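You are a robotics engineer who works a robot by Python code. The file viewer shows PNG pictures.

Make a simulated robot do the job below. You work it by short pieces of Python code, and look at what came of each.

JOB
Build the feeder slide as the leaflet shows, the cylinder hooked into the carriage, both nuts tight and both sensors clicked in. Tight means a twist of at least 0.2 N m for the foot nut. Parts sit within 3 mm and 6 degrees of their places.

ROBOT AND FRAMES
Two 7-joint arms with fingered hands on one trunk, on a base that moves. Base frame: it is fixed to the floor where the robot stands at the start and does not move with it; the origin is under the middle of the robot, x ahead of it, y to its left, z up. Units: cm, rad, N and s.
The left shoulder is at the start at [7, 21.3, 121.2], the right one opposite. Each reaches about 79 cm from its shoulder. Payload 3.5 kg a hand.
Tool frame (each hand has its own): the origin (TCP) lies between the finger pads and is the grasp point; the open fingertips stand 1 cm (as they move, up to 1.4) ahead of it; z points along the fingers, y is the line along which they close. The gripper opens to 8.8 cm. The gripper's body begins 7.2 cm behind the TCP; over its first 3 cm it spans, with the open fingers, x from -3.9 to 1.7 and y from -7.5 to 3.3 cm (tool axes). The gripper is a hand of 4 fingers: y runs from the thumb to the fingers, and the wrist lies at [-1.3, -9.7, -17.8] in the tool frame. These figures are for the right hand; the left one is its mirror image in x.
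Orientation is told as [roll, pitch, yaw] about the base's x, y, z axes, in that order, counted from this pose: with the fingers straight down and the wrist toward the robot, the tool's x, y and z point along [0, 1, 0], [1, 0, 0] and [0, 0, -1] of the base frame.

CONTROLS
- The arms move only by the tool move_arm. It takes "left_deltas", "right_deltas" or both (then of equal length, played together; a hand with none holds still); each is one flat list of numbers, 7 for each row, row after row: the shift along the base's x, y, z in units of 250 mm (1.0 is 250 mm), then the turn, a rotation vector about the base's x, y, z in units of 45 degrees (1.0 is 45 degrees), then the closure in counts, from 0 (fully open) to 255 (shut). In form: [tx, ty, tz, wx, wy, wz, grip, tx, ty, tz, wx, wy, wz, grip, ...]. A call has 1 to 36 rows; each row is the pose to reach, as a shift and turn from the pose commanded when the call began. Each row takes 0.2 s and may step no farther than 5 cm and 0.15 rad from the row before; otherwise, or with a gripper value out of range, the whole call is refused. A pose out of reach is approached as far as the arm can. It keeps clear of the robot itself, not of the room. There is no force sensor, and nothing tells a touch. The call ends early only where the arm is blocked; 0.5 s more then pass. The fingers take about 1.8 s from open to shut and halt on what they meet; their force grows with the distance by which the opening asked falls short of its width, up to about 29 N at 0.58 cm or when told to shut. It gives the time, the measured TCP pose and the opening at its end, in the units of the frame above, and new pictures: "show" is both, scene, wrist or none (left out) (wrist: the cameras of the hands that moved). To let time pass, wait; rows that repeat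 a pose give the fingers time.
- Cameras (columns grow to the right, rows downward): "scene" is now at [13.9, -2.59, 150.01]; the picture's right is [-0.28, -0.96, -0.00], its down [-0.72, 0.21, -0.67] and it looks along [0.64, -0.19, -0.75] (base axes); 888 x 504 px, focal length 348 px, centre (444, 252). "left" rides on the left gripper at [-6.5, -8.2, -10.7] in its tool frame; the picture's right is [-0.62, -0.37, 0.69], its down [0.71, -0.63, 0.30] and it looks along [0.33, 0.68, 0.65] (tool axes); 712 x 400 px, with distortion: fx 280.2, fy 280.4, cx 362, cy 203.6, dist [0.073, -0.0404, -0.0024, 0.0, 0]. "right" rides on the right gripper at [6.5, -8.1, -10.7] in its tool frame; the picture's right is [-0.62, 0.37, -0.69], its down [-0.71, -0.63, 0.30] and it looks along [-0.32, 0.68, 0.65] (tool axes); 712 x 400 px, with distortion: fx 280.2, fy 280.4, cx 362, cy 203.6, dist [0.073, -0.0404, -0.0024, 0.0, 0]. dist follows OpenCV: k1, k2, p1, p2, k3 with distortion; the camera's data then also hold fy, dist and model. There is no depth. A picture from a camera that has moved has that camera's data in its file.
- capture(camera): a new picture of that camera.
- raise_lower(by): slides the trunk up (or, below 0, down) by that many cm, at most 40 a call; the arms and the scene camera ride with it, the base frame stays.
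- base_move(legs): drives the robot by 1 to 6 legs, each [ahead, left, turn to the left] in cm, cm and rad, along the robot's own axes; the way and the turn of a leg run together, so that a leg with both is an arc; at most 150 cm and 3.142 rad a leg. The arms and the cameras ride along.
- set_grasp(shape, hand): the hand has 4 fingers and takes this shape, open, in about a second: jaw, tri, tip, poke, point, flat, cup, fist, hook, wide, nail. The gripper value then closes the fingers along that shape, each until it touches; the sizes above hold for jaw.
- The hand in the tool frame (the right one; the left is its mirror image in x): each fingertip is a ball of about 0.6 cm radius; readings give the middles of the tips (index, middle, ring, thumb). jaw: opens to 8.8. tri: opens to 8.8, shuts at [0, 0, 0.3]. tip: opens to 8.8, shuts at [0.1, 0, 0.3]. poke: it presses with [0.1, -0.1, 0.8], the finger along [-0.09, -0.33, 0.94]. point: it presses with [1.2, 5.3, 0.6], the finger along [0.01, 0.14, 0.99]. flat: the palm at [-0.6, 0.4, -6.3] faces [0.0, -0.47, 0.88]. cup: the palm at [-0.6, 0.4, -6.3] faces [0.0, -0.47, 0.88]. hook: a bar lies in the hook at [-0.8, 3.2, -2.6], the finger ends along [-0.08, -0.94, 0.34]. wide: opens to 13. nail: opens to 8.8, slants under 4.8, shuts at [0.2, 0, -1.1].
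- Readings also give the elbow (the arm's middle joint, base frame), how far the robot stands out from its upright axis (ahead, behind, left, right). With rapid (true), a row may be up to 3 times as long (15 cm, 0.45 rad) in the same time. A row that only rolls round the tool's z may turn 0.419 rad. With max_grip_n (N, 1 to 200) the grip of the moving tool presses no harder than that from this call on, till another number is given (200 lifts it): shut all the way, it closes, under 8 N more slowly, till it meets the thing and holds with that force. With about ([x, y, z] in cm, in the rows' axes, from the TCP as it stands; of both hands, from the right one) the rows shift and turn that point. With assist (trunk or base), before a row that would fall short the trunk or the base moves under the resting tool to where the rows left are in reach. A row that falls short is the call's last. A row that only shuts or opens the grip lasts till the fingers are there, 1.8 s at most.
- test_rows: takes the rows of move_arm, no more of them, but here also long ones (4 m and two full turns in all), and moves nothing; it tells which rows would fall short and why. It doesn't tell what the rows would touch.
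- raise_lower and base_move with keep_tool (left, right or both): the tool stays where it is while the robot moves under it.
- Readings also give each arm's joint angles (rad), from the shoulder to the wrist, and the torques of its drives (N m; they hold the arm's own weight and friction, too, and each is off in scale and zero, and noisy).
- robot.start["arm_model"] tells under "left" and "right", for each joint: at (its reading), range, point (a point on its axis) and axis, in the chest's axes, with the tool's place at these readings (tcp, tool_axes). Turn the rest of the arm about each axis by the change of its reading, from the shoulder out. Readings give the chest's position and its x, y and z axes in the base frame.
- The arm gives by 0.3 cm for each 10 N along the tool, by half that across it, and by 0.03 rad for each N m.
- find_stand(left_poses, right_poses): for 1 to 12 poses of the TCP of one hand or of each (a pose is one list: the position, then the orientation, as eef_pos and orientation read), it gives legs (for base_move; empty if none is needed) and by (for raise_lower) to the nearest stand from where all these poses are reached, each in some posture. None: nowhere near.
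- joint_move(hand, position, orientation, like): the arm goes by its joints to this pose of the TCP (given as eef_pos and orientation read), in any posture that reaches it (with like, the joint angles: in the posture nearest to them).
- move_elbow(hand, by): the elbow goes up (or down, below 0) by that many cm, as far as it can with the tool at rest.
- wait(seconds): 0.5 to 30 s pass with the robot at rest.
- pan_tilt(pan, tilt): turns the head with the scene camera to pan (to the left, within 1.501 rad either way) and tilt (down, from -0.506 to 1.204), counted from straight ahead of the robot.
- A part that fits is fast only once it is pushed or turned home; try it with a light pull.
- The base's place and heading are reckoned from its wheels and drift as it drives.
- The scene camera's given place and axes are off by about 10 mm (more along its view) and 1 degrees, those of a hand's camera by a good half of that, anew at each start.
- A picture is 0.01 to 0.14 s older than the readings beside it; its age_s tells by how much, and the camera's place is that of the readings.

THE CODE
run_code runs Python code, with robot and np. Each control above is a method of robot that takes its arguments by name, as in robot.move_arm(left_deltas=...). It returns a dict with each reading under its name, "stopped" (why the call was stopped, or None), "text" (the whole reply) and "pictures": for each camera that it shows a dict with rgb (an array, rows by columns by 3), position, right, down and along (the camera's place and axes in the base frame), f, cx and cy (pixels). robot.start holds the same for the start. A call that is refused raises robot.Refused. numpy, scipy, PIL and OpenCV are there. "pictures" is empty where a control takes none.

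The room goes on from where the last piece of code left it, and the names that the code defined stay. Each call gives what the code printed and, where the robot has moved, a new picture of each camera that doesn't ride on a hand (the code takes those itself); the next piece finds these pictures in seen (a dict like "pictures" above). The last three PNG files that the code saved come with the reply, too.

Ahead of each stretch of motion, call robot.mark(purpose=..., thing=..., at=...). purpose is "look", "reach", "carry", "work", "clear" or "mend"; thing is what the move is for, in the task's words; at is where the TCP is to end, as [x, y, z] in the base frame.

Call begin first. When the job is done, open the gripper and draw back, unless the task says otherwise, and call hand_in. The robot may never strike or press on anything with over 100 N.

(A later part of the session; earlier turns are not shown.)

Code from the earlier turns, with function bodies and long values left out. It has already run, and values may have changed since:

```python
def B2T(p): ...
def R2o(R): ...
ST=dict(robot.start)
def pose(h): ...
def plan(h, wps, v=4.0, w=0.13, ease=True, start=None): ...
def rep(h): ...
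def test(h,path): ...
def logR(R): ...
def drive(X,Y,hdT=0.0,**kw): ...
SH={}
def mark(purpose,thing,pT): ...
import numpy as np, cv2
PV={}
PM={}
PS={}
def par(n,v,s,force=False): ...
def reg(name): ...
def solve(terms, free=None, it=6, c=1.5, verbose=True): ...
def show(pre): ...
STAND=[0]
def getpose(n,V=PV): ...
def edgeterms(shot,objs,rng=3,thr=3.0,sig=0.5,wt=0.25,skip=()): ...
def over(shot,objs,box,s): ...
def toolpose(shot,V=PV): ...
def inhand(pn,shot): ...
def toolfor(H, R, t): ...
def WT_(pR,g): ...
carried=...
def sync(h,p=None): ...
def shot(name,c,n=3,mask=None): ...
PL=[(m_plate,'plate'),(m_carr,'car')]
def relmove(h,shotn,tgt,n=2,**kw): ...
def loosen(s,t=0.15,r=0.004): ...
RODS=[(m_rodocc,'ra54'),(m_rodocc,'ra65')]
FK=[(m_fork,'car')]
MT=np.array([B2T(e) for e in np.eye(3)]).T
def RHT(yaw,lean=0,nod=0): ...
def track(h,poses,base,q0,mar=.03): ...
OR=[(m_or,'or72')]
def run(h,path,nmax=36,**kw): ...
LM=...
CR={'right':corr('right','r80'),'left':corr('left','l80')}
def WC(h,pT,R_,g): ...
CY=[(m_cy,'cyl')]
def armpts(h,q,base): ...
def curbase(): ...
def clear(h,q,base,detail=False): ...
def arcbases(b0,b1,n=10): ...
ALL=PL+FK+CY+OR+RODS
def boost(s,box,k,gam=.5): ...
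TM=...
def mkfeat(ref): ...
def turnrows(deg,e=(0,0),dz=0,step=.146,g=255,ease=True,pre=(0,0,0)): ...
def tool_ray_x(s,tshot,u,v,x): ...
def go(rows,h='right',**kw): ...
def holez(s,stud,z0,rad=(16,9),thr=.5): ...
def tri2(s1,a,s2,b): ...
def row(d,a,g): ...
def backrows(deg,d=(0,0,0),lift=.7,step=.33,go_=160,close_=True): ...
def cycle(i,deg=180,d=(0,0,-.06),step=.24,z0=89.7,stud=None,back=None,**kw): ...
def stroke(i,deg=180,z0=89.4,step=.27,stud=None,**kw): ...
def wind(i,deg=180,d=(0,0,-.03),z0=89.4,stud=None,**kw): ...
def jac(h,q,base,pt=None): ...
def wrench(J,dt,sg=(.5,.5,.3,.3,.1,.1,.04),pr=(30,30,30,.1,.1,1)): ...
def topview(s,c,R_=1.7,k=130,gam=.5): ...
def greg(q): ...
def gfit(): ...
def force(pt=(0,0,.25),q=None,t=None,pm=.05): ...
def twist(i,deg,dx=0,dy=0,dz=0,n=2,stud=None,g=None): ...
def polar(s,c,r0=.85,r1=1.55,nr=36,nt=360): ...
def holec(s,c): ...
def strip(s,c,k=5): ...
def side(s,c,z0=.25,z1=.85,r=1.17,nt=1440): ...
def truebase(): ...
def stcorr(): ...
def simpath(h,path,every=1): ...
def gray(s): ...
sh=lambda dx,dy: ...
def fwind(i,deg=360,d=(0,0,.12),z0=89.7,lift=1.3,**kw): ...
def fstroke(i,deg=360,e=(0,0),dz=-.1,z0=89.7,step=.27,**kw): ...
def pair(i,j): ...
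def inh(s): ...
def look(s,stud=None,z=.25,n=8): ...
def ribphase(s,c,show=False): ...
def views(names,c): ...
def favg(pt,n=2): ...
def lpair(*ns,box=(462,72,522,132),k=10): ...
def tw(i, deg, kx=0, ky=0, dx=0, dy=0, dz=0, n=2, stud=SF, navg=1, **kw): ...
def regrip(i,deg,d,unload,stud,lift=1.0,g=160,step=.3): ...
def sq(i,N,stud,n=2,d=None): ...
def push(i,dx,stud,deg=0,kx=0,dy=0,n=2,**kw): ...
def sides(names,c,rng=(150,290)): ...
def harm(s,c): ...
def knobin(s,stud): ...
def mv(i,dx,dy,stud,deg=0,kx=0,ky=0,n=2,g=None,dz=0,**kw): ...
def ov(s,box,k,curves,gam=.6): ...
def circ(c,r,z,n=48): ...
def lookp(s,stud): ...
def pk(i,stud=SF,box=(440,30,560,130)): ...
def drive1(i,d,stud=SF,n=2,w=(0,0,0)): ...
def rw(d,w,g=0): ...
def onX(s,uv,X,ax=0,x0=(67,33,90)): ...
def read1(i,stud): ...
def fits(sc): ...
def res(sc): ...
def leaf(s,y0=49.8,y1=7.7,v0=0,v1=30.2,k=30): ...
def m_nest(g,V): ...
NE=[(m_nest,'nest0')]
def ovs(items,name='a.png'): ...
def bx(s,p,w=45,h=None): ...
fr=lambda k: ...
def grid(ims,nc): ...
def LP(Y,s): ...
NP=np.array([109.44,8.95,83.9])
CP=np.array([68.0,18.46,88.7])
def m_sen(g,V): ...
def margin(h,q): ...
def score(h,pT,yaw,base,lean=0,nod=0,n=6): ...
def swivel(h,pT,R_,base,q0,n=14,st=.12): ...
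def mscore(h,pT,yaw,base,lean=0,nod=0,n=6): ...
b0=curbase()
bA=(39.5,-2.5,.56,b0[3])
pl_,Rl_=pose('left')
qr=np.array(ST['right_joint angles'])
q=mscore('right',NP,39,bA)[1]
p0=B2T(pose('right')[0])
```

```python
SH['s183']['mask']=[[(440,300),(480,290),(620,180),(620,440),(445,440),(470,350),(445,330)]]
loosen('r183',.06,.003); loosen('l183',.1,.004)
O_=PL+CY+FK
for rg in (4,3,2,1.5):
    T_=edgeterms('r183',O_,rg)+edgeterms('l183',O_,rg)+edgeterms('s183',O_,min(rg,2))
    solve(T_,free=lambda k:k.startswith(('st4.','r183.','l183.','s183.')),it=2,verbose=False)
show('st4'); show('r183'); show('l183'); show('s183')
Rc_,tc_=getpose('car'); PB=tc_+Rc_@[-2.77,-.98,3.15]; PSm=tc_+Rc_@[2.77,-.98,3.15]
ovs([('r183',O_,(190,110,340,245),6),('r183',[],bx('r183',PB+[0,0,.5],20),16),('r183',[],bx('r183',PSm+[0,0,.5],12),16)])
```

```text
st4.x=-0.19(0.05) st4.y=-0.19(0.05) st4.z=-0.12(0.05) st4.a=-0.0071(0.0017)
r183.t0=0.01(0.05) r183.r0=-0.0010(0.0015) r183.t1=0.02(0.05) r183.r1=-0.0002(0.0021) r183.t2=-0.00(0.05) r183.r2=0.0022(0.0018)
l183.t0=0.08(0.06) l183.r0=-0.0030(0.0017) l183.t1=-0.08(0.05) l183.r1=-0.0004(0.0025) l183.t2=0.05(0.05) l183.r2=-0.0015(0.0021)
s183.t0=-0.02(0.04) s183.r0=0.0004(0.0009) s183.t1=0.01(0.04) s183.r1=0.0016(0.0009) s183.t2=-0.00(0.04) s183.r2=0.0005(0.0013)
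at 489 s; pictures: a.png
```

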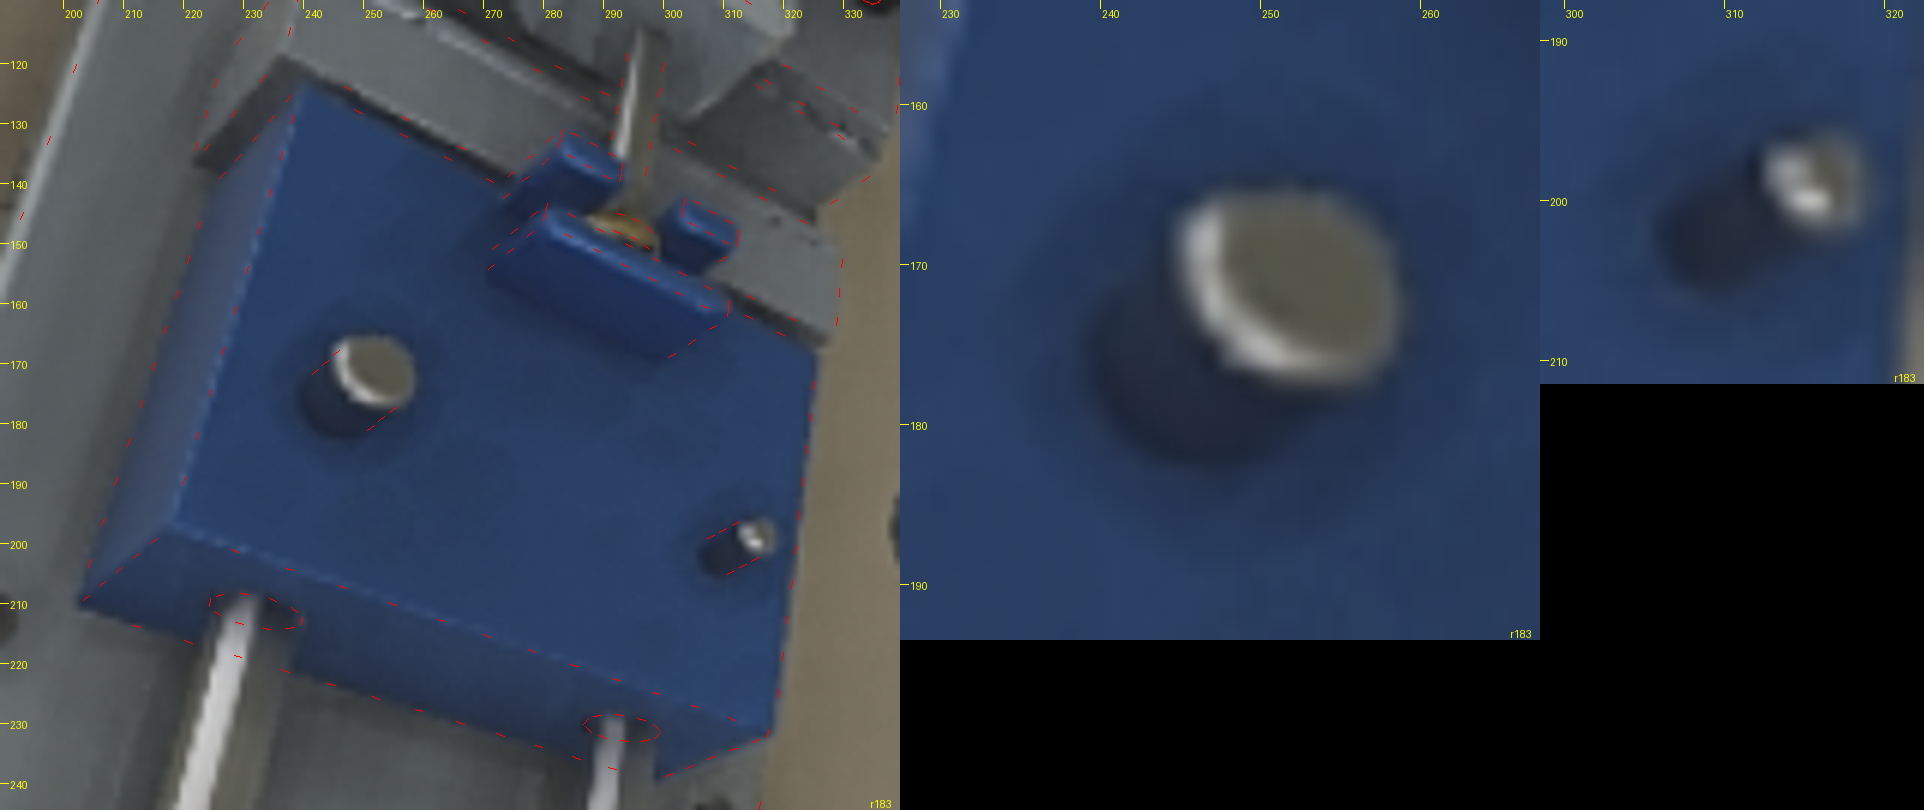

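```python
par('C.pc',.11,.03,True); par('C.ph',.9,.3,True)
def m_pins(g,V):
    v=lambda k:V['C.'+k]
    for s,r_ in ((-1,v('pr1')),(1,v('pr2'))):
        c=np.array([s*v('px'),v('py'),v('h')])
        g.cyl(c+[0,0,.02],c+[0,0,v('ph')-v('pc')-.01],r_-.01,0,'pin')
        g.circ(c,2,r_,14,'pb'); g.circ(c+[0,0,v('ph')-v('pc')],2,r_,14,'pc'); g.circ(c+[0,0,v('ph')],2,r_-v('pc'),14,'pt')
PN=[(m_pins,'car')]
for rg in (2,1.2,1):
    solve(edgeterms('r183',PN,rg),free=lambda k:k in('C.ph','C.pc'),it=2,verbose=False)
show('C.')
ovs([('r183',PN,bx('r183',PB+[0,0,.5],20),16),('r183',PN,bx('r183',PSm+[0,0,.5],12),16)])
CR['right']=stcorr()
Rn,tn=getpose('nest0'); print(tn,np.degrees(PV['nest0.a']))
wps=[WC('right',[80,3,97],RHT(58),110),WC('right',[96,-2,97],RHT(50),110),WC('right',[105.5,2.5,93.5],RHT(43),110),WC('right',[109.0,8.3,88.6],RHT(39.2),110)]
path=plan('right',wps,v=4.2); print(len(path)); simpath('right',path); test('right',path);
```

```text
C.hw=4.16(0.01) C.hl=3.27(0.01) C.h=3.15(0.02) C.hz=1.62(0.03) C.px=2.77(0.02) C.py=-0.98(0.02) C.pr1=0.45(0.01) C.pr2=0.29(0.02) C.ph=0.90(0.03) C.pc=0.12(0.02)
[109.43902808   8.95220131  82.07634321] -50.7781749133155
14
0 [69.6 10.7 95.9] [ 1.54  0.4   1.36  2.48  1.44  0.82 -0.02] 0.66 [ 86.  -9. 124.] {'panel': (12.7, 7), 'wedge': (20.8, 5), 'wall': (26.1, 0)} 6.3
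1 [72.8  8.  96.4] [ 1.34  0.68  1.62  2.48  1.44  0.76 -0.37] 1.36 [ 86. -17. 120.] {'panel': (9.7, 7), 'wedge': (17.7, 5), 'wall': (25.6, 0)} 8.3
2 [76.1  5.7 96.9] [ 1.1   0.88  1.95  2.48  1.44  0.7  -0.64] 1.16 [ 85. -24. 116.] {'panel': (7.1, 7), 'wedge': (15.5, 5), 'wall': (27.3, 0)} 9.9
3 [79.5  3.7 97.1] [ 0.85  0.99  2.27  2.48  1.44  0.66 -0.84] 0.16 [ 82. -29. 115.] {'panel': (5.1, 7), 'wedge': (14.5, 5), 'wall': (29.7, 0)} 11.4
4 [83.2  1.8 97.1] [ 0.76  1.12  2.36  2.41  1.27  0.59 -1.04] 0.0 [ 81. -32. 116.] {'panel': (3.6, 7), 'wedge': (13.5, 5), 'wall': (27.9, 7)} 14.3
5 [87.2 -0.2 97.1] [ 0.7   1.22  2.41  2.3   1.14  0.5  -1.2 ] 0.01 [ 80. -35. 117.] {'panel': (3.3, 7), 'wedge': (13.2, 7), 'wall': (23.8, 7)} 18.1
6 [91.3 -1.6 97.1] [ 0.69  1.26  2.44  2.16  1.08  0.42 -1.32] 0.0 [ 79. -35. 118.] {'panel': (4.9, 7), 'wedge': (13.3, 7), 'wall': (19.6, 7)} 22.0
7 [95.2 -1.9 97.1] [ 0.73  1.21  2.44  2.01  1.09  0.39 -1.4 ] 0.0 [ 80. -34. 118.] {'panel': (6.5, 5), 'wedge': (13.5, 7), 'wall': (15.7, 7)} 25.7
8 [98.7 -0.7 96.8] [ 0.79  1.11  2.43  1.84  1.12  0.41 -1.47] 0.0 [ 81. -32. 116.] {'panel': (7.4, 5), 'wedge': (13.2, 7), 'wall': (12.1, 7)} 29.3
9 [102.4   1.1  95.4] [ 0.85  0.99  2.4   1.63  1.09  0.45 -1.57] 0.0 [ 82. -29. 115.] {'panel': (7.0, 6), 'wedge': (13.3, 7), 'wall': (8.3, 7)} 33.1
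10 [105.6   2.9  93.7] [ 0.9   0.88  2.36  1.42  1.03  0.47 -1.67] 0.0 [ 83. -26. 114.] {'panel': (3.8, 6), 'wedge': (12.4, 6), 'wall': (5.0, 7)} 36.6
11 [107.8   5.2  91.6] [ 0.94  0.77  2.32  1.23  0.94  0.49 -1.77] 0.0 [ 84. -22. 113.] {'panel': (2.0, 6), 'wedge': (9.8, 6), 'wall': (2.8, 7)} 39.2
12 [108.9   7.6  89.7] [ 0.97  0.67  2.28  1.09  0.86  0.5  -1.83] 0.0 [ 84. -19. 113.] {'panel': (2.3, 6), 'wedge': (7.3, 6), 'wall': (1.7, 7)} 40.6
13 [109.2   8.8  88.7] [ 0.98  0.62  2.26  1.01  0.82  0.5  -1.86] 0.0 [ 84. -18. 113.] {'panel': (3.1, 6), 'wedge': (6.1, 6), 'wall': (1.3, 7)} 40.8
right hand would fall short: row 1, 2, 3, 4, 5 (row 1: joint 4 at its end (1 is at the shoulder); short by 2.1 cm and 0.017 rad; another posture of the arm reaches the last pose; with assist the robot looks for a place from which the rows are in reach)
right fingertips at the last pose, as now bent (base frame): [[108.4, -26.9, 88.2], [108.8, -28.3, 88.2], [106.1, -30.8, 93.3], [103.2, -29.6, 88.4]]
at 489 s; pictures: scene, a.png
```

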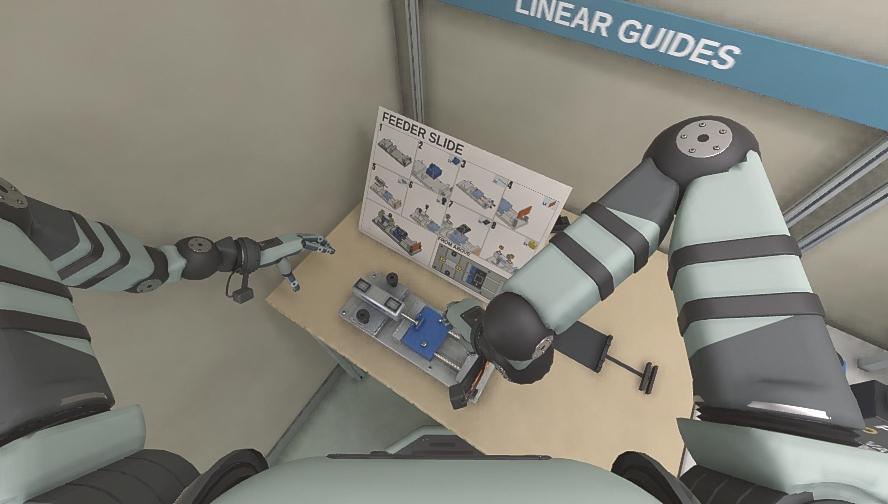

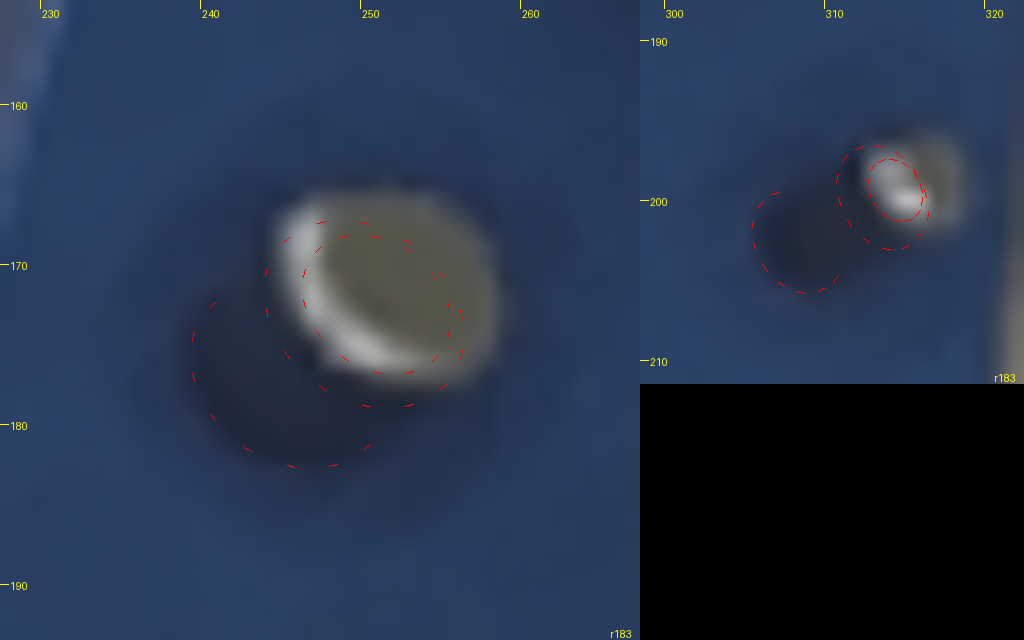

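```python
par('C.ph',1.17,.1,True); par('C.pc',.1,.02,True)
for rg in (1,1):
    solve(edgeterms('r183',PN,rg),free=lambda k:k in('C.ph','C.pc'),it=2,verbose=False)
show('C.p'); show('O.'); print(getpose('or72')[1])
ovs([('r183',PN,bx('r183',PB+[0,0,.5],20),16),('r183',PN,bx('r183',PSm+[0,0,.5],12),16)])
wps=[WC('right',[76,9.5,93.3],RHT(59),110),WC('right',[86,1,93],RHT(55),110),WC('right',[97,-2,92.8],RHT(50),110),WC('right',[105.8,2,91],RHT(44),110),WC('right',[109.0,8.3,88.0],RHT(39.2),110)]
path=plan('right',wps,v=4.2); print(len(path)); simpath('right',path); test('right',path);
```

```text
C.px=2.77(0.02) C.py=-0.98(0.02) C.pr1=0.45(0.01) C.pr2=0.29(0.02) C.ph=1.24(0.03) C.pc=0.10(0.01)
O.L=5.00(0.03) O.T=0.28(0.01) O.H=4.68(0.05)
[68.22893124  6.68288342 83.66701569]
14
0 [70.1 11.9 94.8] [ 1.72  0.33  1.12  2.45  1.16  0.85 -0.06] 0.01 [ 85.  -7. 128.] {'panel': (12.1, 7), 'wedge': (20.6, 5), 'wall': (26.7, 0)} 6.8
1 [73.9 10.8 93.7] [ 1.66  0.57  1.12  2.39  0.98  0.85 -0.43] 0.0 [ 87. -14. 126.] {'panel': (8.2, 7), 'wedge': (17.3, 5), 'wall': (25.2, 0)} 9.4
2 [77.3  9.1 93.4] [ 1.63  0.76  1.12  2.36  0.83  0.8  -0.69] 0.0 [ 87. -20. 125.] {'panel': (5.1, 7), 'wedge': (14.6, 5), 'wall': (25.2, 0)} 11.4
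3 [80.4  6.4 93.2] [ 1.63  0.94  1.1   2.35  0.72  0.73 -0.91] 0.0 [ 86. -25. 125.] {'panel': (2.3, 7), 'wedge': (13.1, 5), 'wall': (26.3, 0)} 12.9
4 [83.4  3.4 93.2] [ 1.63  1.11  1.09  2.32  0.64  0.64 -1.1 ] 0.0 [ 84. -30. 125.] {'panel': (1.0, 7), 'wedge': (12.7, 5), 'wall': (27.7, 7)} 14.9
5 [86.6  1.2 93.1] [ 1.64  1.21  1.08  2.25  0.6   0.54 -1.22] 0.0 [ 82. -32. 125.] {'panel': (1.6, 7), 'wedge': (12.8, 5), 'wall': (24.5, 7)} 17.6
6 [90.4 -0.6 93.1] [ 1.66  1.27  1.09  2.15  0.58  0.44 -1.3 ] 0.0 [ 81. -34. 125.] {'panel': (4.5, 5), 'wedge': (12.8, 7), 'wall': (20.6, 7)} 21.1
7 [94.5 -1.8 93. ] [ 1.66  1.27  1.09  2.01  0.57  0.33 -1.35] 0.0 [ 81. -34. 125.] {'panel': (7.2, 5), 'wedge': (13.3, 7), 'wall': (16.4, 7)} 25.1
8 [98.2 -1.3 92.9] [ 1.66  1.2   1.1   1.86  0.56  0.27 -1.34] 0.0 [ 83. -32. 125.] {'panel': (8.7, 5), 'wedge': (13.3, 7), 'wall': (12.7, 7)} 28.7
9 [102.    0.3  92.3] [ 1.63  1.08  1.11  1.68  0.54  0.21 -1.31] 0.0 [ 84. -29. 125.] {'panel': (7.5, 6), 'wedge': (13.2, 7), 'wall': (8.8, 7)} 32.6
10 [105.5   2.1  91.3] [ 1.59  0.96  1.12  1.48  0.52  0.15 -1.28] 0.0 [ 85. -25. 124.] {'panel': (4.9, 6), 'wedge': (13.4, 6), 'wall': (5.2, 7)} 36.3
11 [107.9   4.6  90.1] [ 1.54  0.83  1.13  1.3   0.51  0.12 -1.24] 0.0 [ 86. -22. 123.] {'panel': (3.2, 6), 'wedge': (10.6, 6), 'wall': (2.7, 7)} 38.7
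12 [108.9   7.4  88.8] [ 1.49  0.7   1.14  1.16  0.5   0.1  -1.2 ] 0.0 [ 87. -18. 122.] {'panel': (2.9, 6), 'wedge': (7.5, 6), 'wall': (1.6, 7)} 39.3
13 [109.2   8.8  88.1] [ 1.47  0.64  1.15  1.08  0.5   0.1  -1.19] 0.0 [ 87. -16. 121.] {'panel': (3.4, 6), 'wedge': (6.0, 6), 'wall': (1.3, 7)} 39.6
every row is in reach
right fingertips at the last pose, as now bent (base frame): [[108.4, -26.9, 87.6], [108.8, -28.3, 87.6], [106.1, -30.8, 92.7], [103.2, -29.6, 87.8]]
at 489 s; pictures: scene, a.png
```

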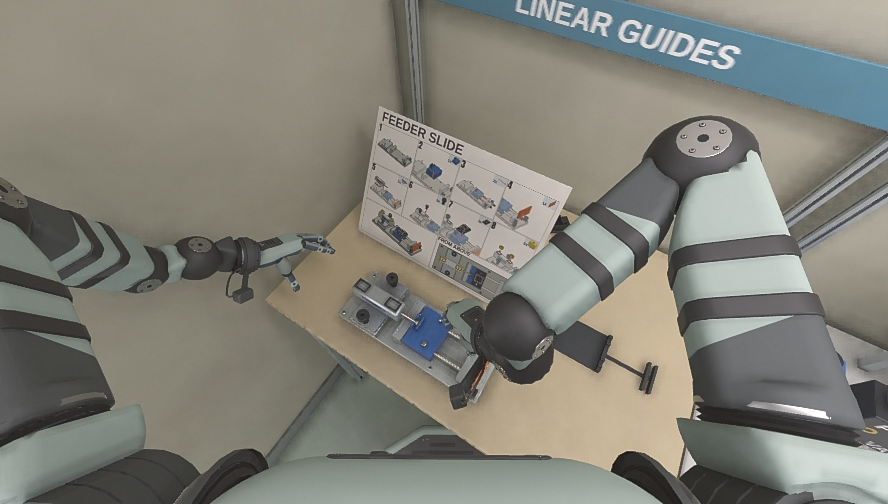

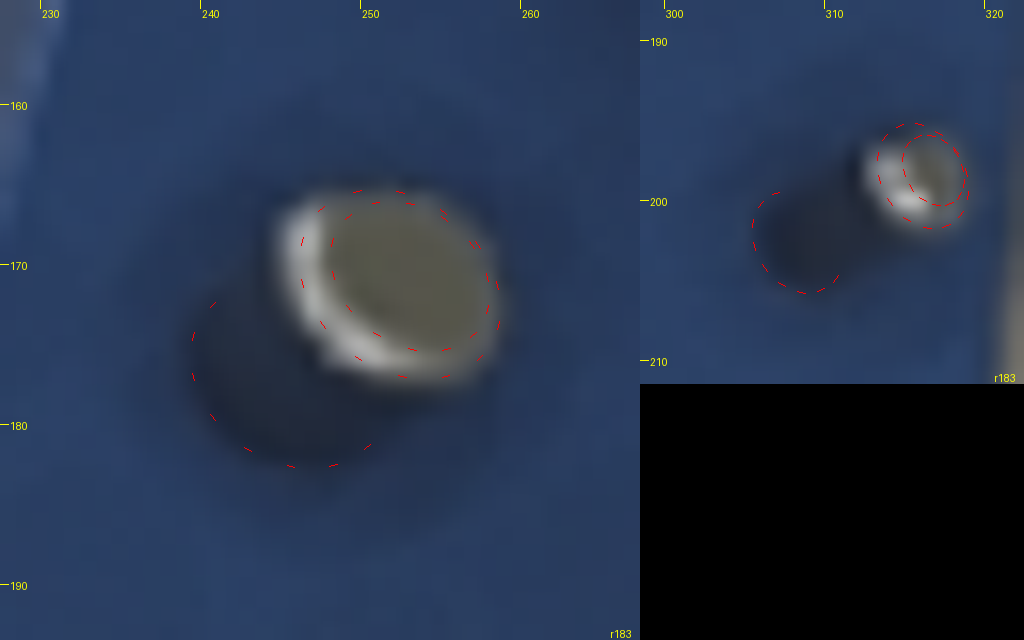

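```python
wps=[WC('right',[76,8.3,93.0],RHT(59),110),WC('right',[85,-1,92.8],RHT(55),105),WC('right',[97,-3,92.6],RHT(50),100),WC('right',[105.8,1.8,90.8],RHT(44),100),WC('right',[109.1,8.5,87.6],RHT(39.2),100)]
path=plan('right',wps,v=4.0); print(len(path)); q=simpath('right',path,2); r=test('right',path)
if 'every row is in reach' in r['text']:
    mark('reach','nest plate',[109.4,8.95,84]); run('right',path)
    shot('r184','right',3,mask=TM); reg('r184')
    ovs([('r184',NE,(150,60,550,380),3)])
```

```text
15
0 [70.  11.7 94.8] [ 1.72  0.33  1.12  2.46  1.17  0.86 -0.05] 0.01 [ 85.  -7. 128.] {'panel': (12.2, 7), 'wedge': (20.8, 5), 'wall': (26.7, 0)} 6.5
2 [76.6  8.3 93.1] [ 1.62  0.77  1.11  2.39  0.83  0.83 -0.7 ] 0.01 [ 87. -20. 125.] {'panel': (5.6, 7), 'wedge': (15.6, 5), 'wall': (25.3, 0)} 10.4
4 [82.   2.3 93. ] [ 1.61  1.15  1.08  2.38  0.63  0.68 -1.13] 0.0 [ 83. -31. 124.] {'panel': (2.6, 7), 'wedge': (14.5, 5), 'wall': (28.7, 0)} 13.2
6 [87.9 -1.8 92.9] [ 1.64  1.33  1.08  2.24  0.58  0.48 -1.32] 0.0 [ 80. -35. 124.] {'panel': (4.8, 7), 'wedge': (14.8, 7), 'wall': (23.1, 7)} 18.6
8 [96.  -2.9 92.8] [ 1.65  1.28  1.1   1.96  0.56  0.29 -1.38] 0.0 [ 81. -34. 125.] {'panel': (8.9, 5), 'wedge': (14.5, 7), 'wall': (14.9, 7)} 26.6
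10 [103.1   0.2  91.8] [ 1.61  1.06  1.12  1.62  0.53  0.19 -1.32] 0.0 [ 84. -28. 124.] {'panel': (7.2, 6), 'wedge': (13.9, 7), 'wall': (7.7, 7)} 33.7
12 [108.1   5.   89.6] [ 1.52  0.81  1.14  1.27  0.5   0.11 -1.24] 0.0 [ 86. -21. 123.] {'panel': (3.1, 6), 'wedge': (10.1, 6), 'wall': (2.5, 7)} 38.8
14 [109.3   9.   87.7] [ 1.45  0.63  1.15  1.06  0.5   0.09 -1.19] 0.0 [ 86. -16. 121.] {'panel': (3.7, 6), 'wedge': (5.9, 6), 'wall': (1.2, 7)} 39.7
every row is in reach
right fingertips at the last pose, as now bent (base frame): [[108.6, -26.8, 87.2], [109.0, -28.1, 87.2], [106.2, -30.6, 92.3], [103.4, -29.4, 87.4]]
right T [109.55   8.88  87.52] rpy(deg) [ 0.2  0.1 39.9] w 5.32 q [1.508, 0.653, 1.056, 1.112, 0.452, 0.075, -1.14] elbowT [ 86. -16. 122.] tau [15.24, -0.2, 3.83, -1.66, -0.61, 0.17, 0.0] t 492.5
at 493 s; pictures: scene, a.png
```

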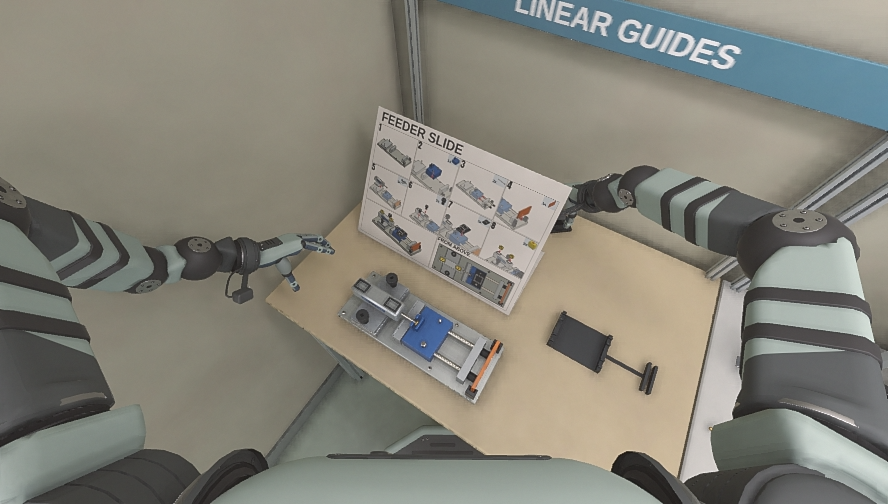

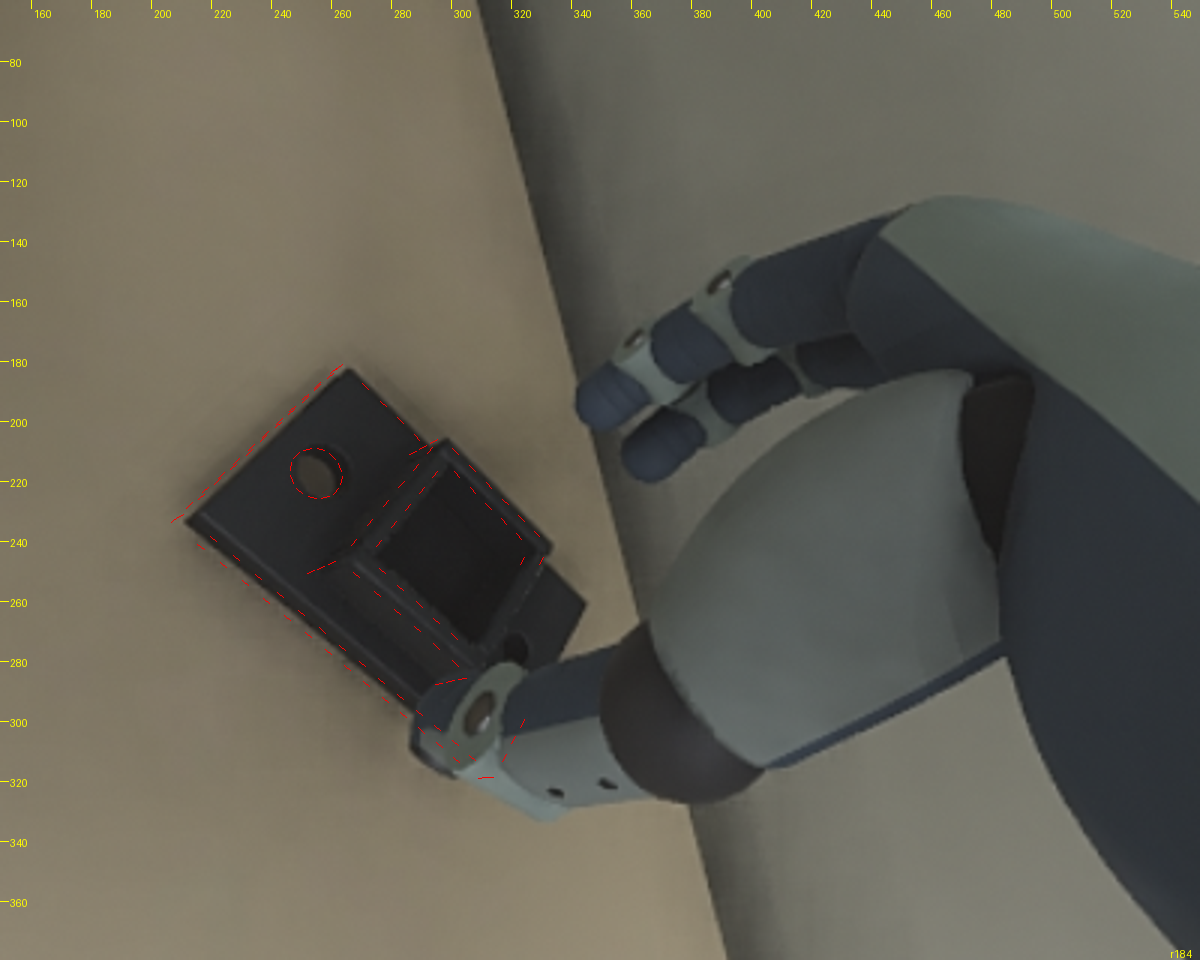

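```python
NM=[[(284,300),(299,284),(322,277),(345,273),(362,264),(360,245),(712,100),(712,400),(284,330)],[(338,192),(358,170),(400,140),(712,100),(440,200),(365,224),(345,208)]]
SH['r184']['mask']=NM; loosen('r184',.2,.003); PS['r184.t2']=.06
fr_=lambda k:k.startswith('r184.')
for rg in (4,3,2): solve(edgeterms('r184',NE,rg),free=fr_,it=2,verbose=False)
for s in ('r87','r88'): loosen(s,.2,.003); PS[s+'.t2']=.06
for rg in (2,1.5,1.2):
    solve(edgeterms('r184',NE,rg)+edgeterms('r87',NE,rg)+edgeterms('r88',NE,rg),free=lambda k:k.startswith(('r184.','r87.','r88.','E.','nest0.')),it=2,verbose=False)
show('E.'); show('nest0'); show('r184')
grid([over('r184',NE,(200,170,360,320),6),boost('r184',(200,170,360,320),6,.45)],2).save('a.png')
print(inhand('nest0','r184'), SH['r184']['tips'])
```

```text
E.hw=3.90(0.02) E.hl=2.20(0.02) E.t=0.65(0.03) E.bw=1.68(0.02) E.bl=1.67(0.02) E.h=2.03(0.03) E.iw=1.30(0.02) E.px=2.79(0.03) E.r1=0.5293(0.0238) E.r2=0.3215(0.0284)
nest0.x=109.45(0.12) nest0.y=8.79(0.12) nest0.z=82.08(0.01) nest0.rx=0.0000(0.0000) nest0.ry=0.0000(0.0000) nest0.a=-0.8855(0.0044)
r184.t0=-0.12(0.12) r184.r0=-0.0001(0.0029) r184.t1=-0.15(0.12) r184.r1=-0.0001(0.0029) r184.t2=0.01(0.05) r184.r2=0.0001(0.0028)
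(array([[-0.99999488, -0.0022408 ,  0.00228285],
       [-0.00224332,  0.99999687, -0.00110351],
       [-0.00228037, -0.00110862, -0.99999679]]), array([0.3049452 , 0.58525294, 5.40490355])) [[0.64, 3.26, 0.42], [-0.68, 3.33, 0.37], [-2.13, -0.57, -4.62], [0.09, -3.31, 0.19]]
at 493 s; pictures: a.png
```

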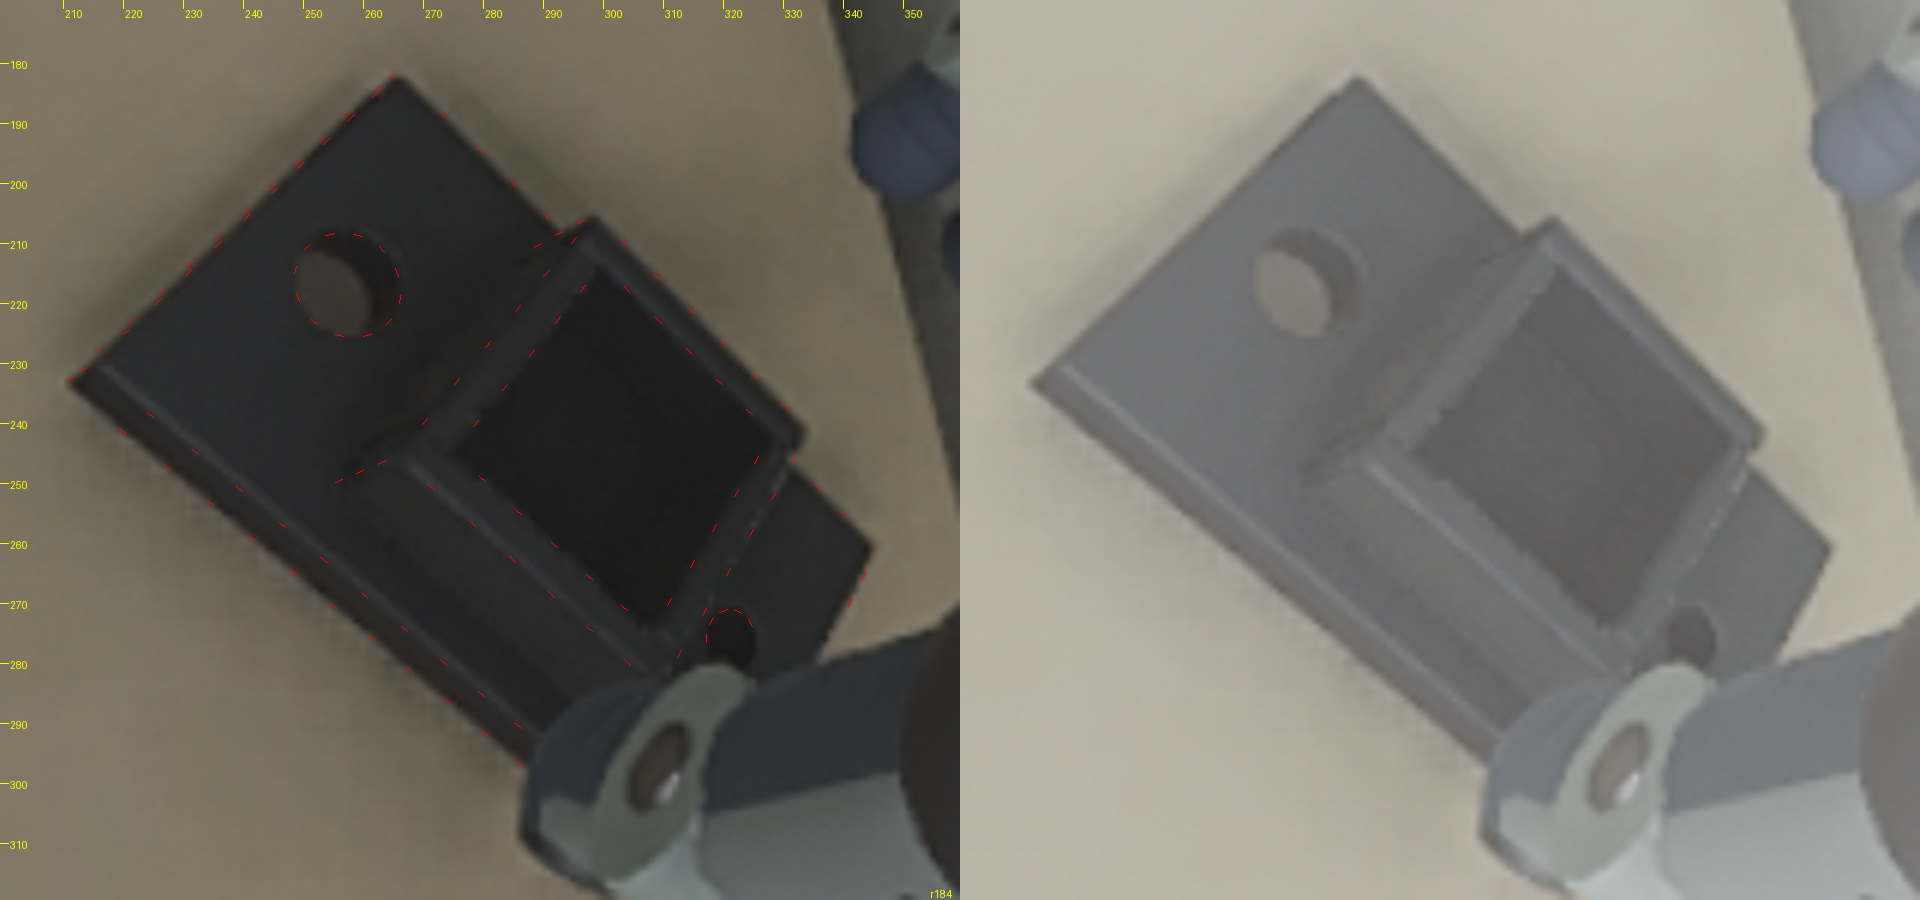

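```python
Rn,tn=getpose('nest0'); yawn=np.degrees(PV['nest0.a'])+90; tg=(tn+[0,0,2.05],RHT(yawn,0,-3))
mark('reach','nest plate',tg[0]); relmove('right','r184',tg,n=4,g=105)
shot('r185','right',3,mask=NM); loosen('r185',.2,.003); PS['r185.t2']=.08
for k in range(3): PV[f'r185.t{k}']=PM[f'r185.t{k}']=PV[f'r184.t{k}']
fr_=lambda k:k.startswith('r185.')
for rg in (4,3,2,1.5): solve(edgeterms('r185',NE,rg),free=fr_,it=2,verbose=False)
show('r185'); H=inhand('nest0','r185'); print(H[0].round(3),H[1].round(2),SH['r185']['tips'])
Rt,ot=toolpose('r185'); print([(Rn.T@(ot+Rt@np.array(t)-tn)).round(2) for t in SH['r185']['tips']])
over('r185',NE,(200,130,420,350),5).save('a.png')
```

```text
right T [109.74   9.53  84.32] rpy(deg) [-0.3 -2.9 39.5] w 5.2 q [1.386, 0.62, 1.098, 1.03, 0.34, 0.117, -1.189] elbowT [ 86. -16. 119.] tau [15.45, 1.11, 3.52, -1.14, -0.7, 0.32, 0.09] t 493.8
r185.t0=0.02(0.03) r185.r0=0.0001(0.0029) r185.t1=-0.17(0.02) r185.r1=-0.0001(0.0029) r185.t2=-0.01(0.04) r185.r2=0.0006(0.0027)
[[-1.     0.003 -0.005]
 [ 0.003  0.999  0.052]
 [ 0.005  0.052 -0.999]] [ 0.   -0.23  2.11] [[0.72, 3.2, 0.43], [-0.71, 3.23, 0.38], [-2.13, -0.57, -4.62], [0.09, -3.31, 0.19]]
[array([-0.72,  3.34,  1.85]), array([0.71, 3.37, 1.91]), array([ 2.1 , -0.69,  6.72]), array([-0.1 , -3.17,  1.76])]
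at 494 s; pictures: scene, a.png
```

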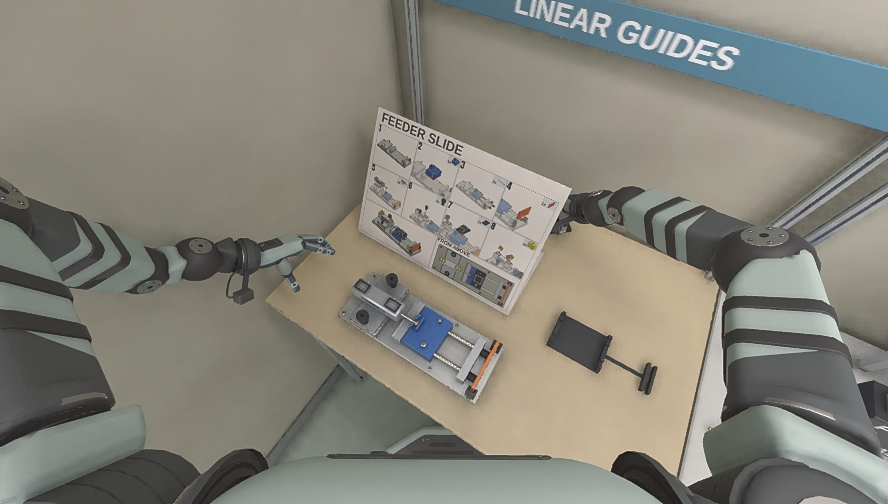

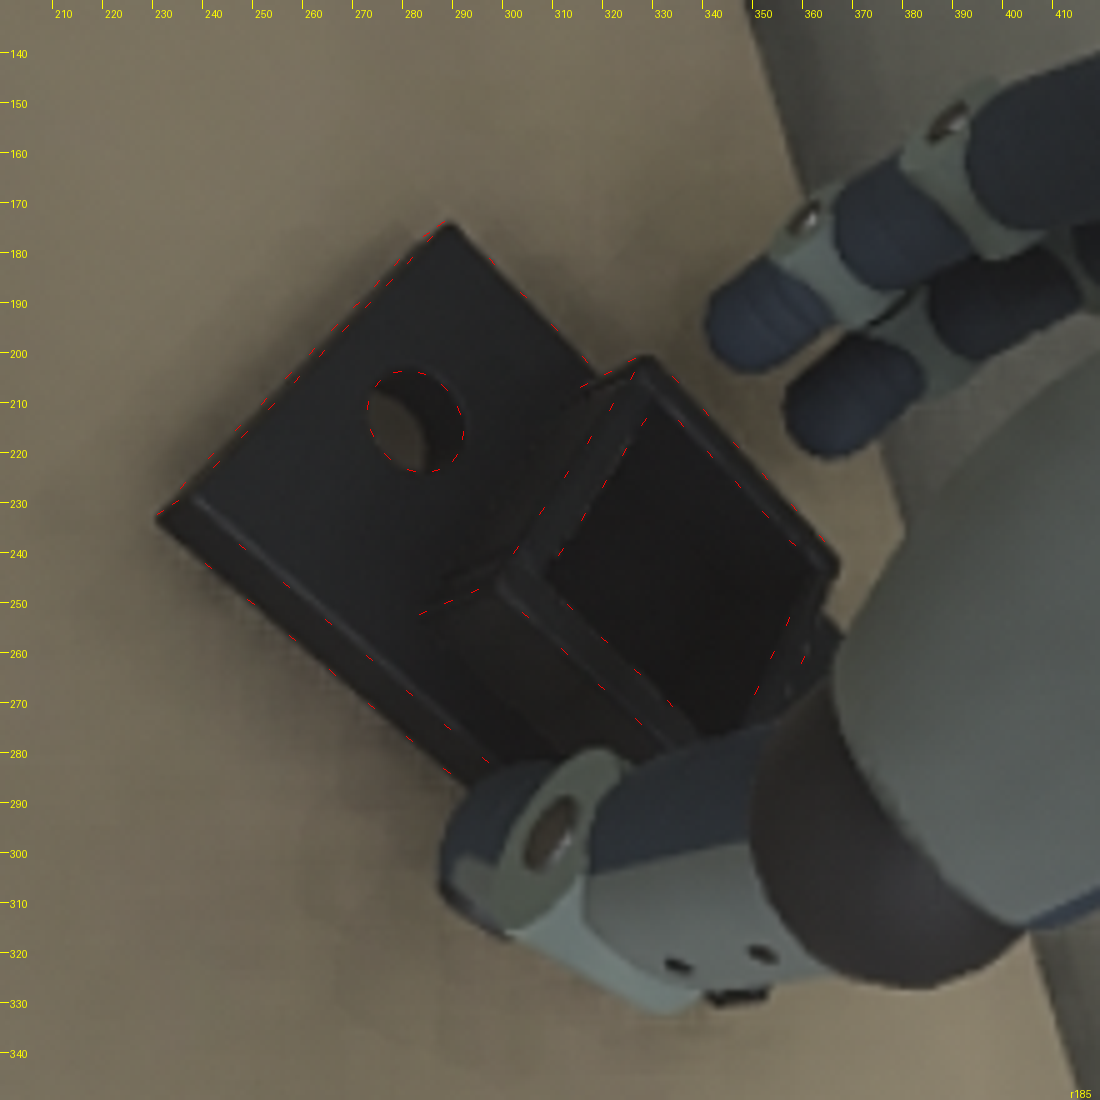

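```python
d=Rn@np.array([0,-.08,-.1])
go(row(d,0,125)+row(d,0,255)*4,max_grip_n=10); print(ST['right_fingertips'])
def nestin(i,H,mask=None,t=.15,objs=None):
    r_=f'r{i}'; n_=f'ne{i}'
    if r_ not in SH: shot(r_,'right',3,mask=NM2 if mask is None else mask)
    reg(r_); carried(n_,H,r_,(t,t,t,.03,.03,.03)); O=[(m_nest,n_)]
    for rg in (4,3,2,1.5): solve(edgeterms(r_,O,rg),free=lambda k:k.startswith(n_+'.'),it=2,verbose=False)
    H2=inhand(n_,r_); print('in hand',H2[1].round(3),'rot vs before (deg)',np.degrees(logR(H2[0]@H[0].T)).round(2)); return H2,O
NM2=[[(290,290),(302,272),(325,266),(345,262),(358,255),(358,235),(712,100),(712,400),(290,330)],[(328,200),(350,175),(400,140),(712,100),(440,200),(358,238),(335,222)]]
H186,O=nestin(186,H)
over('r186',O,(200,130,420,350),5).save('a.png')
```

```text
right T [109.66   9.49  84.25] rpy(deg) [-0.1 -3.  39.4] w 2.8 q [1.384, 0.623, 1.096, 1.037, 0.337, 0.12, -1.189] elbowT [ 86. -16. 119.] tau [15.49, 0.64, 3.84, -1.62, -0.66, 0.21, 0.06] t 496.1
[[0.75, 1.98, 0.27], [-0.64, 1.74, 0.25], [-2.07, -0.55, -5.14], [-0.03, -2.34, 0.25]]
in hand [ 0.065 -0.305  1.995] rot vs before (deg) [ 0.19 -0.29  1.26]
at 496 s; pictures: scene, a.png
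```

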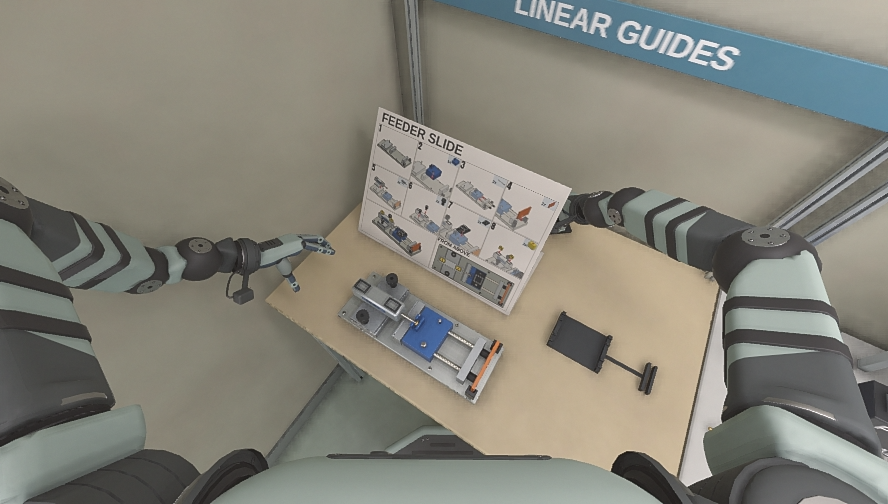

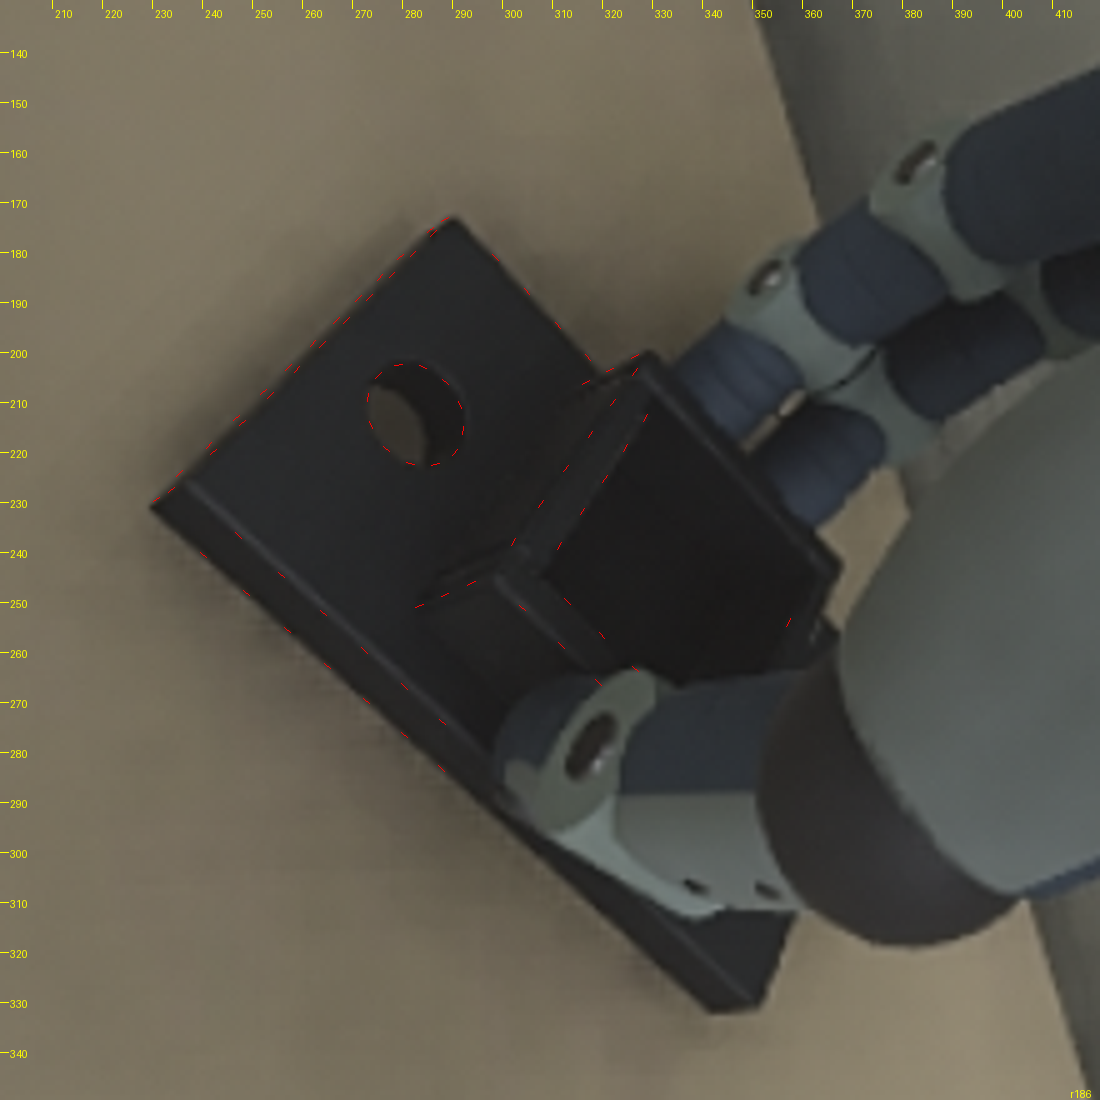

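```python
CR['right']=stcorr()
Rc_,tc_=getpose('car'); SEAT=tc_+Rc_@[0,-.98,3.15]
ph,Rh=toolfor(H186,Rc_,SEAT+[0,0,2.1]); print(SEAT,ph,np.degrees(R2o(Rh)))
p0=B2T(pose('right')[0]); R00=MT@pose('right')[1]
wps=[WT_((p0+[0,0,2.0],R00),255),WC('right',[108.6,7.3,89.2],RHT(41,0,-3),255),WC('right',[105.3,1.5,91.5],RHT(47,0,-3),255),WC('right',[97,-3,93],RHT(57,0,-3),255),WC('right',[85,-1,93.3],RHT(70,0,-3),255),WC('right',[76,8.3,93.3],RHT(81,0,-3),255),WC('right',[69.8,16.2,92.3],RHT(88,0,-3),255),WC('right',ph,Rh,255)]
path=plan('right',wps,v=3.2); print(len(path)); q=simpath('right',path,2); r=test('right',path)
if 'every row is in reach' in r['text']:
    mark('carry','nest plate',ph); run('right',path)
    shot('r187','right',3,mask=NM2); shot('l187','left',3,mask=LM); reg('r187'); reg('l187')
    H187,O=nestin(187,H186)
    ovs([('r187',O+PL+FK+PN,(130,50,420,380),4),('l187',O+PL+FK+CY,(560,0,712,150),5)])
```

```text
[68.01497231 18.45691789 86.79474737] [68.08325872 18.65060729 90.90317606] [ 0.19251643 -3.23609258 91.03113398]
21
0 [109.7   9.5  86. ] [ 1.42  0.61  1.1   1.04  0.38  0.12 -1.18] 0.0 [ 86. -16. 120.] {'panel': (4.7, 6), 'wedge': (5.5, 6), 'wall': (0.9, 7)} 39.1
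2 [108.1   6.   90.3] [ 1.55  0.81  1.09  1.31  0.43  0.13 -1.23] 0.0 [ 86. -21. 123.] {'panel': (2.5, 6), 'wedge': (9.7, 6), 'wall': (2.6, 7)} 38.3
4 [104.6   1.2  91.9] [ 1.63  1.03  1.05  1.57  0.42  0.13 -1.35] 0.0 [ 85. -28. 125.] {'panel': (7.0, 6), 'wedge': (13.8, 7), 'wall': (6.3, 7)} 34.9
6 [99.1 -1.9 93. ] [ 1.7   1.23  1.01  1.82  0.44  0.16 -1.48] 0.0 [ 82. -33. 125.] {'panel': (9.7, 5), 'wedge': (13.8, 7), 'wall': (12.0, 7)} 29.5
8 [93.1 -3.  93.3] [ 1.73  1.36  0.99  2.03  0.47  0.2  -1.58] 0.0 [ 80. -36. 125.] {'panel': (7.2, 5), 'wedge': (14.4, 7), 'wall': (18.2, 7)} 24.2
10 [86.8 -1.4 93.4] [ 1.72  1.38  0.98  2.22  0.46  0.29 -1.61] 0.0 [ 79. -36. 125.] {'panel': (4.0, 7), 'wedge': (14.8, 7), 'wall': (24.9, 7)} 18.4
12 [82.1  1.8 93.4] [ 1.69  1.27  0.97  2.32  0.44  0.39 -1.57] 0.0 [ 81. -34. 125.] {'panel': (2.8, 7), 'wedge': (14.6, 7), 'wall': (29.9, 7)} 14.3
14 [77.8  6.7 93.4] [ 1.65  1.04  1.    2.35  0.43  0.51 -1.46] 0.0 [ 85. -28. 125.] {'panel': (5.8, 7), 'wedge': (15.6, 5), 'wall': (27.4, 0)} 11.2
16 [73.8 11.5 93.3] [ 1.62  0.8   1.04  2.33  0.46  0.59 -1.33] 0.0 [ 86. -21. 125.] {'panel': (9.4, 7), 'wedge': (18.2, 5), 'wall': (25.4, 0)} 9.4
18 [70.  16.3 92.4] [ 1.58  0.56  1.08  2.24  0.49  0.63 -1.23] 0.0 [ 87. -14. 124.] {'panel': (12.4, 7), 'wedge': (20.8, 4), 'wall': (25.2, 0)} 9.1
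20 [68.2 18.8 91. ] [ 1.53  0.45  1.09  2.15  0.46  0.61 -1.27] 0.0 [ 86. -11. 123.] {'panel': (13.4, 7), 'wedge': (21.2, 1), 'wall': (25.7, 0)} 9.2
every row is in reach
right fingertips at the last pose, as now bent (base frame): [[70.5, -3.2, 90.7], [71.8, -3.7, 90.7], [72.3, -6.7, 96.0], [69.9, -7.4, 90.6]]
right T [68.28 18.72 90.94] rpy(deg) [ 0.6 -3.4 91.4] w 2.7 q [1.536, 0.478, 1.084, 2.192, 0.452, 0.637, -1.281] elbowT [ 86. -11. 123.] tau [11.8, 0.26, 4.35, 2.61, -0.73, 0.22, 0.0] t 501.1
in hand [-0.004 -0.309  2.066] rot vs before (deg) [ 0.17  0.63 -0.08]
at 501 s; pictures: scene, a.png
```

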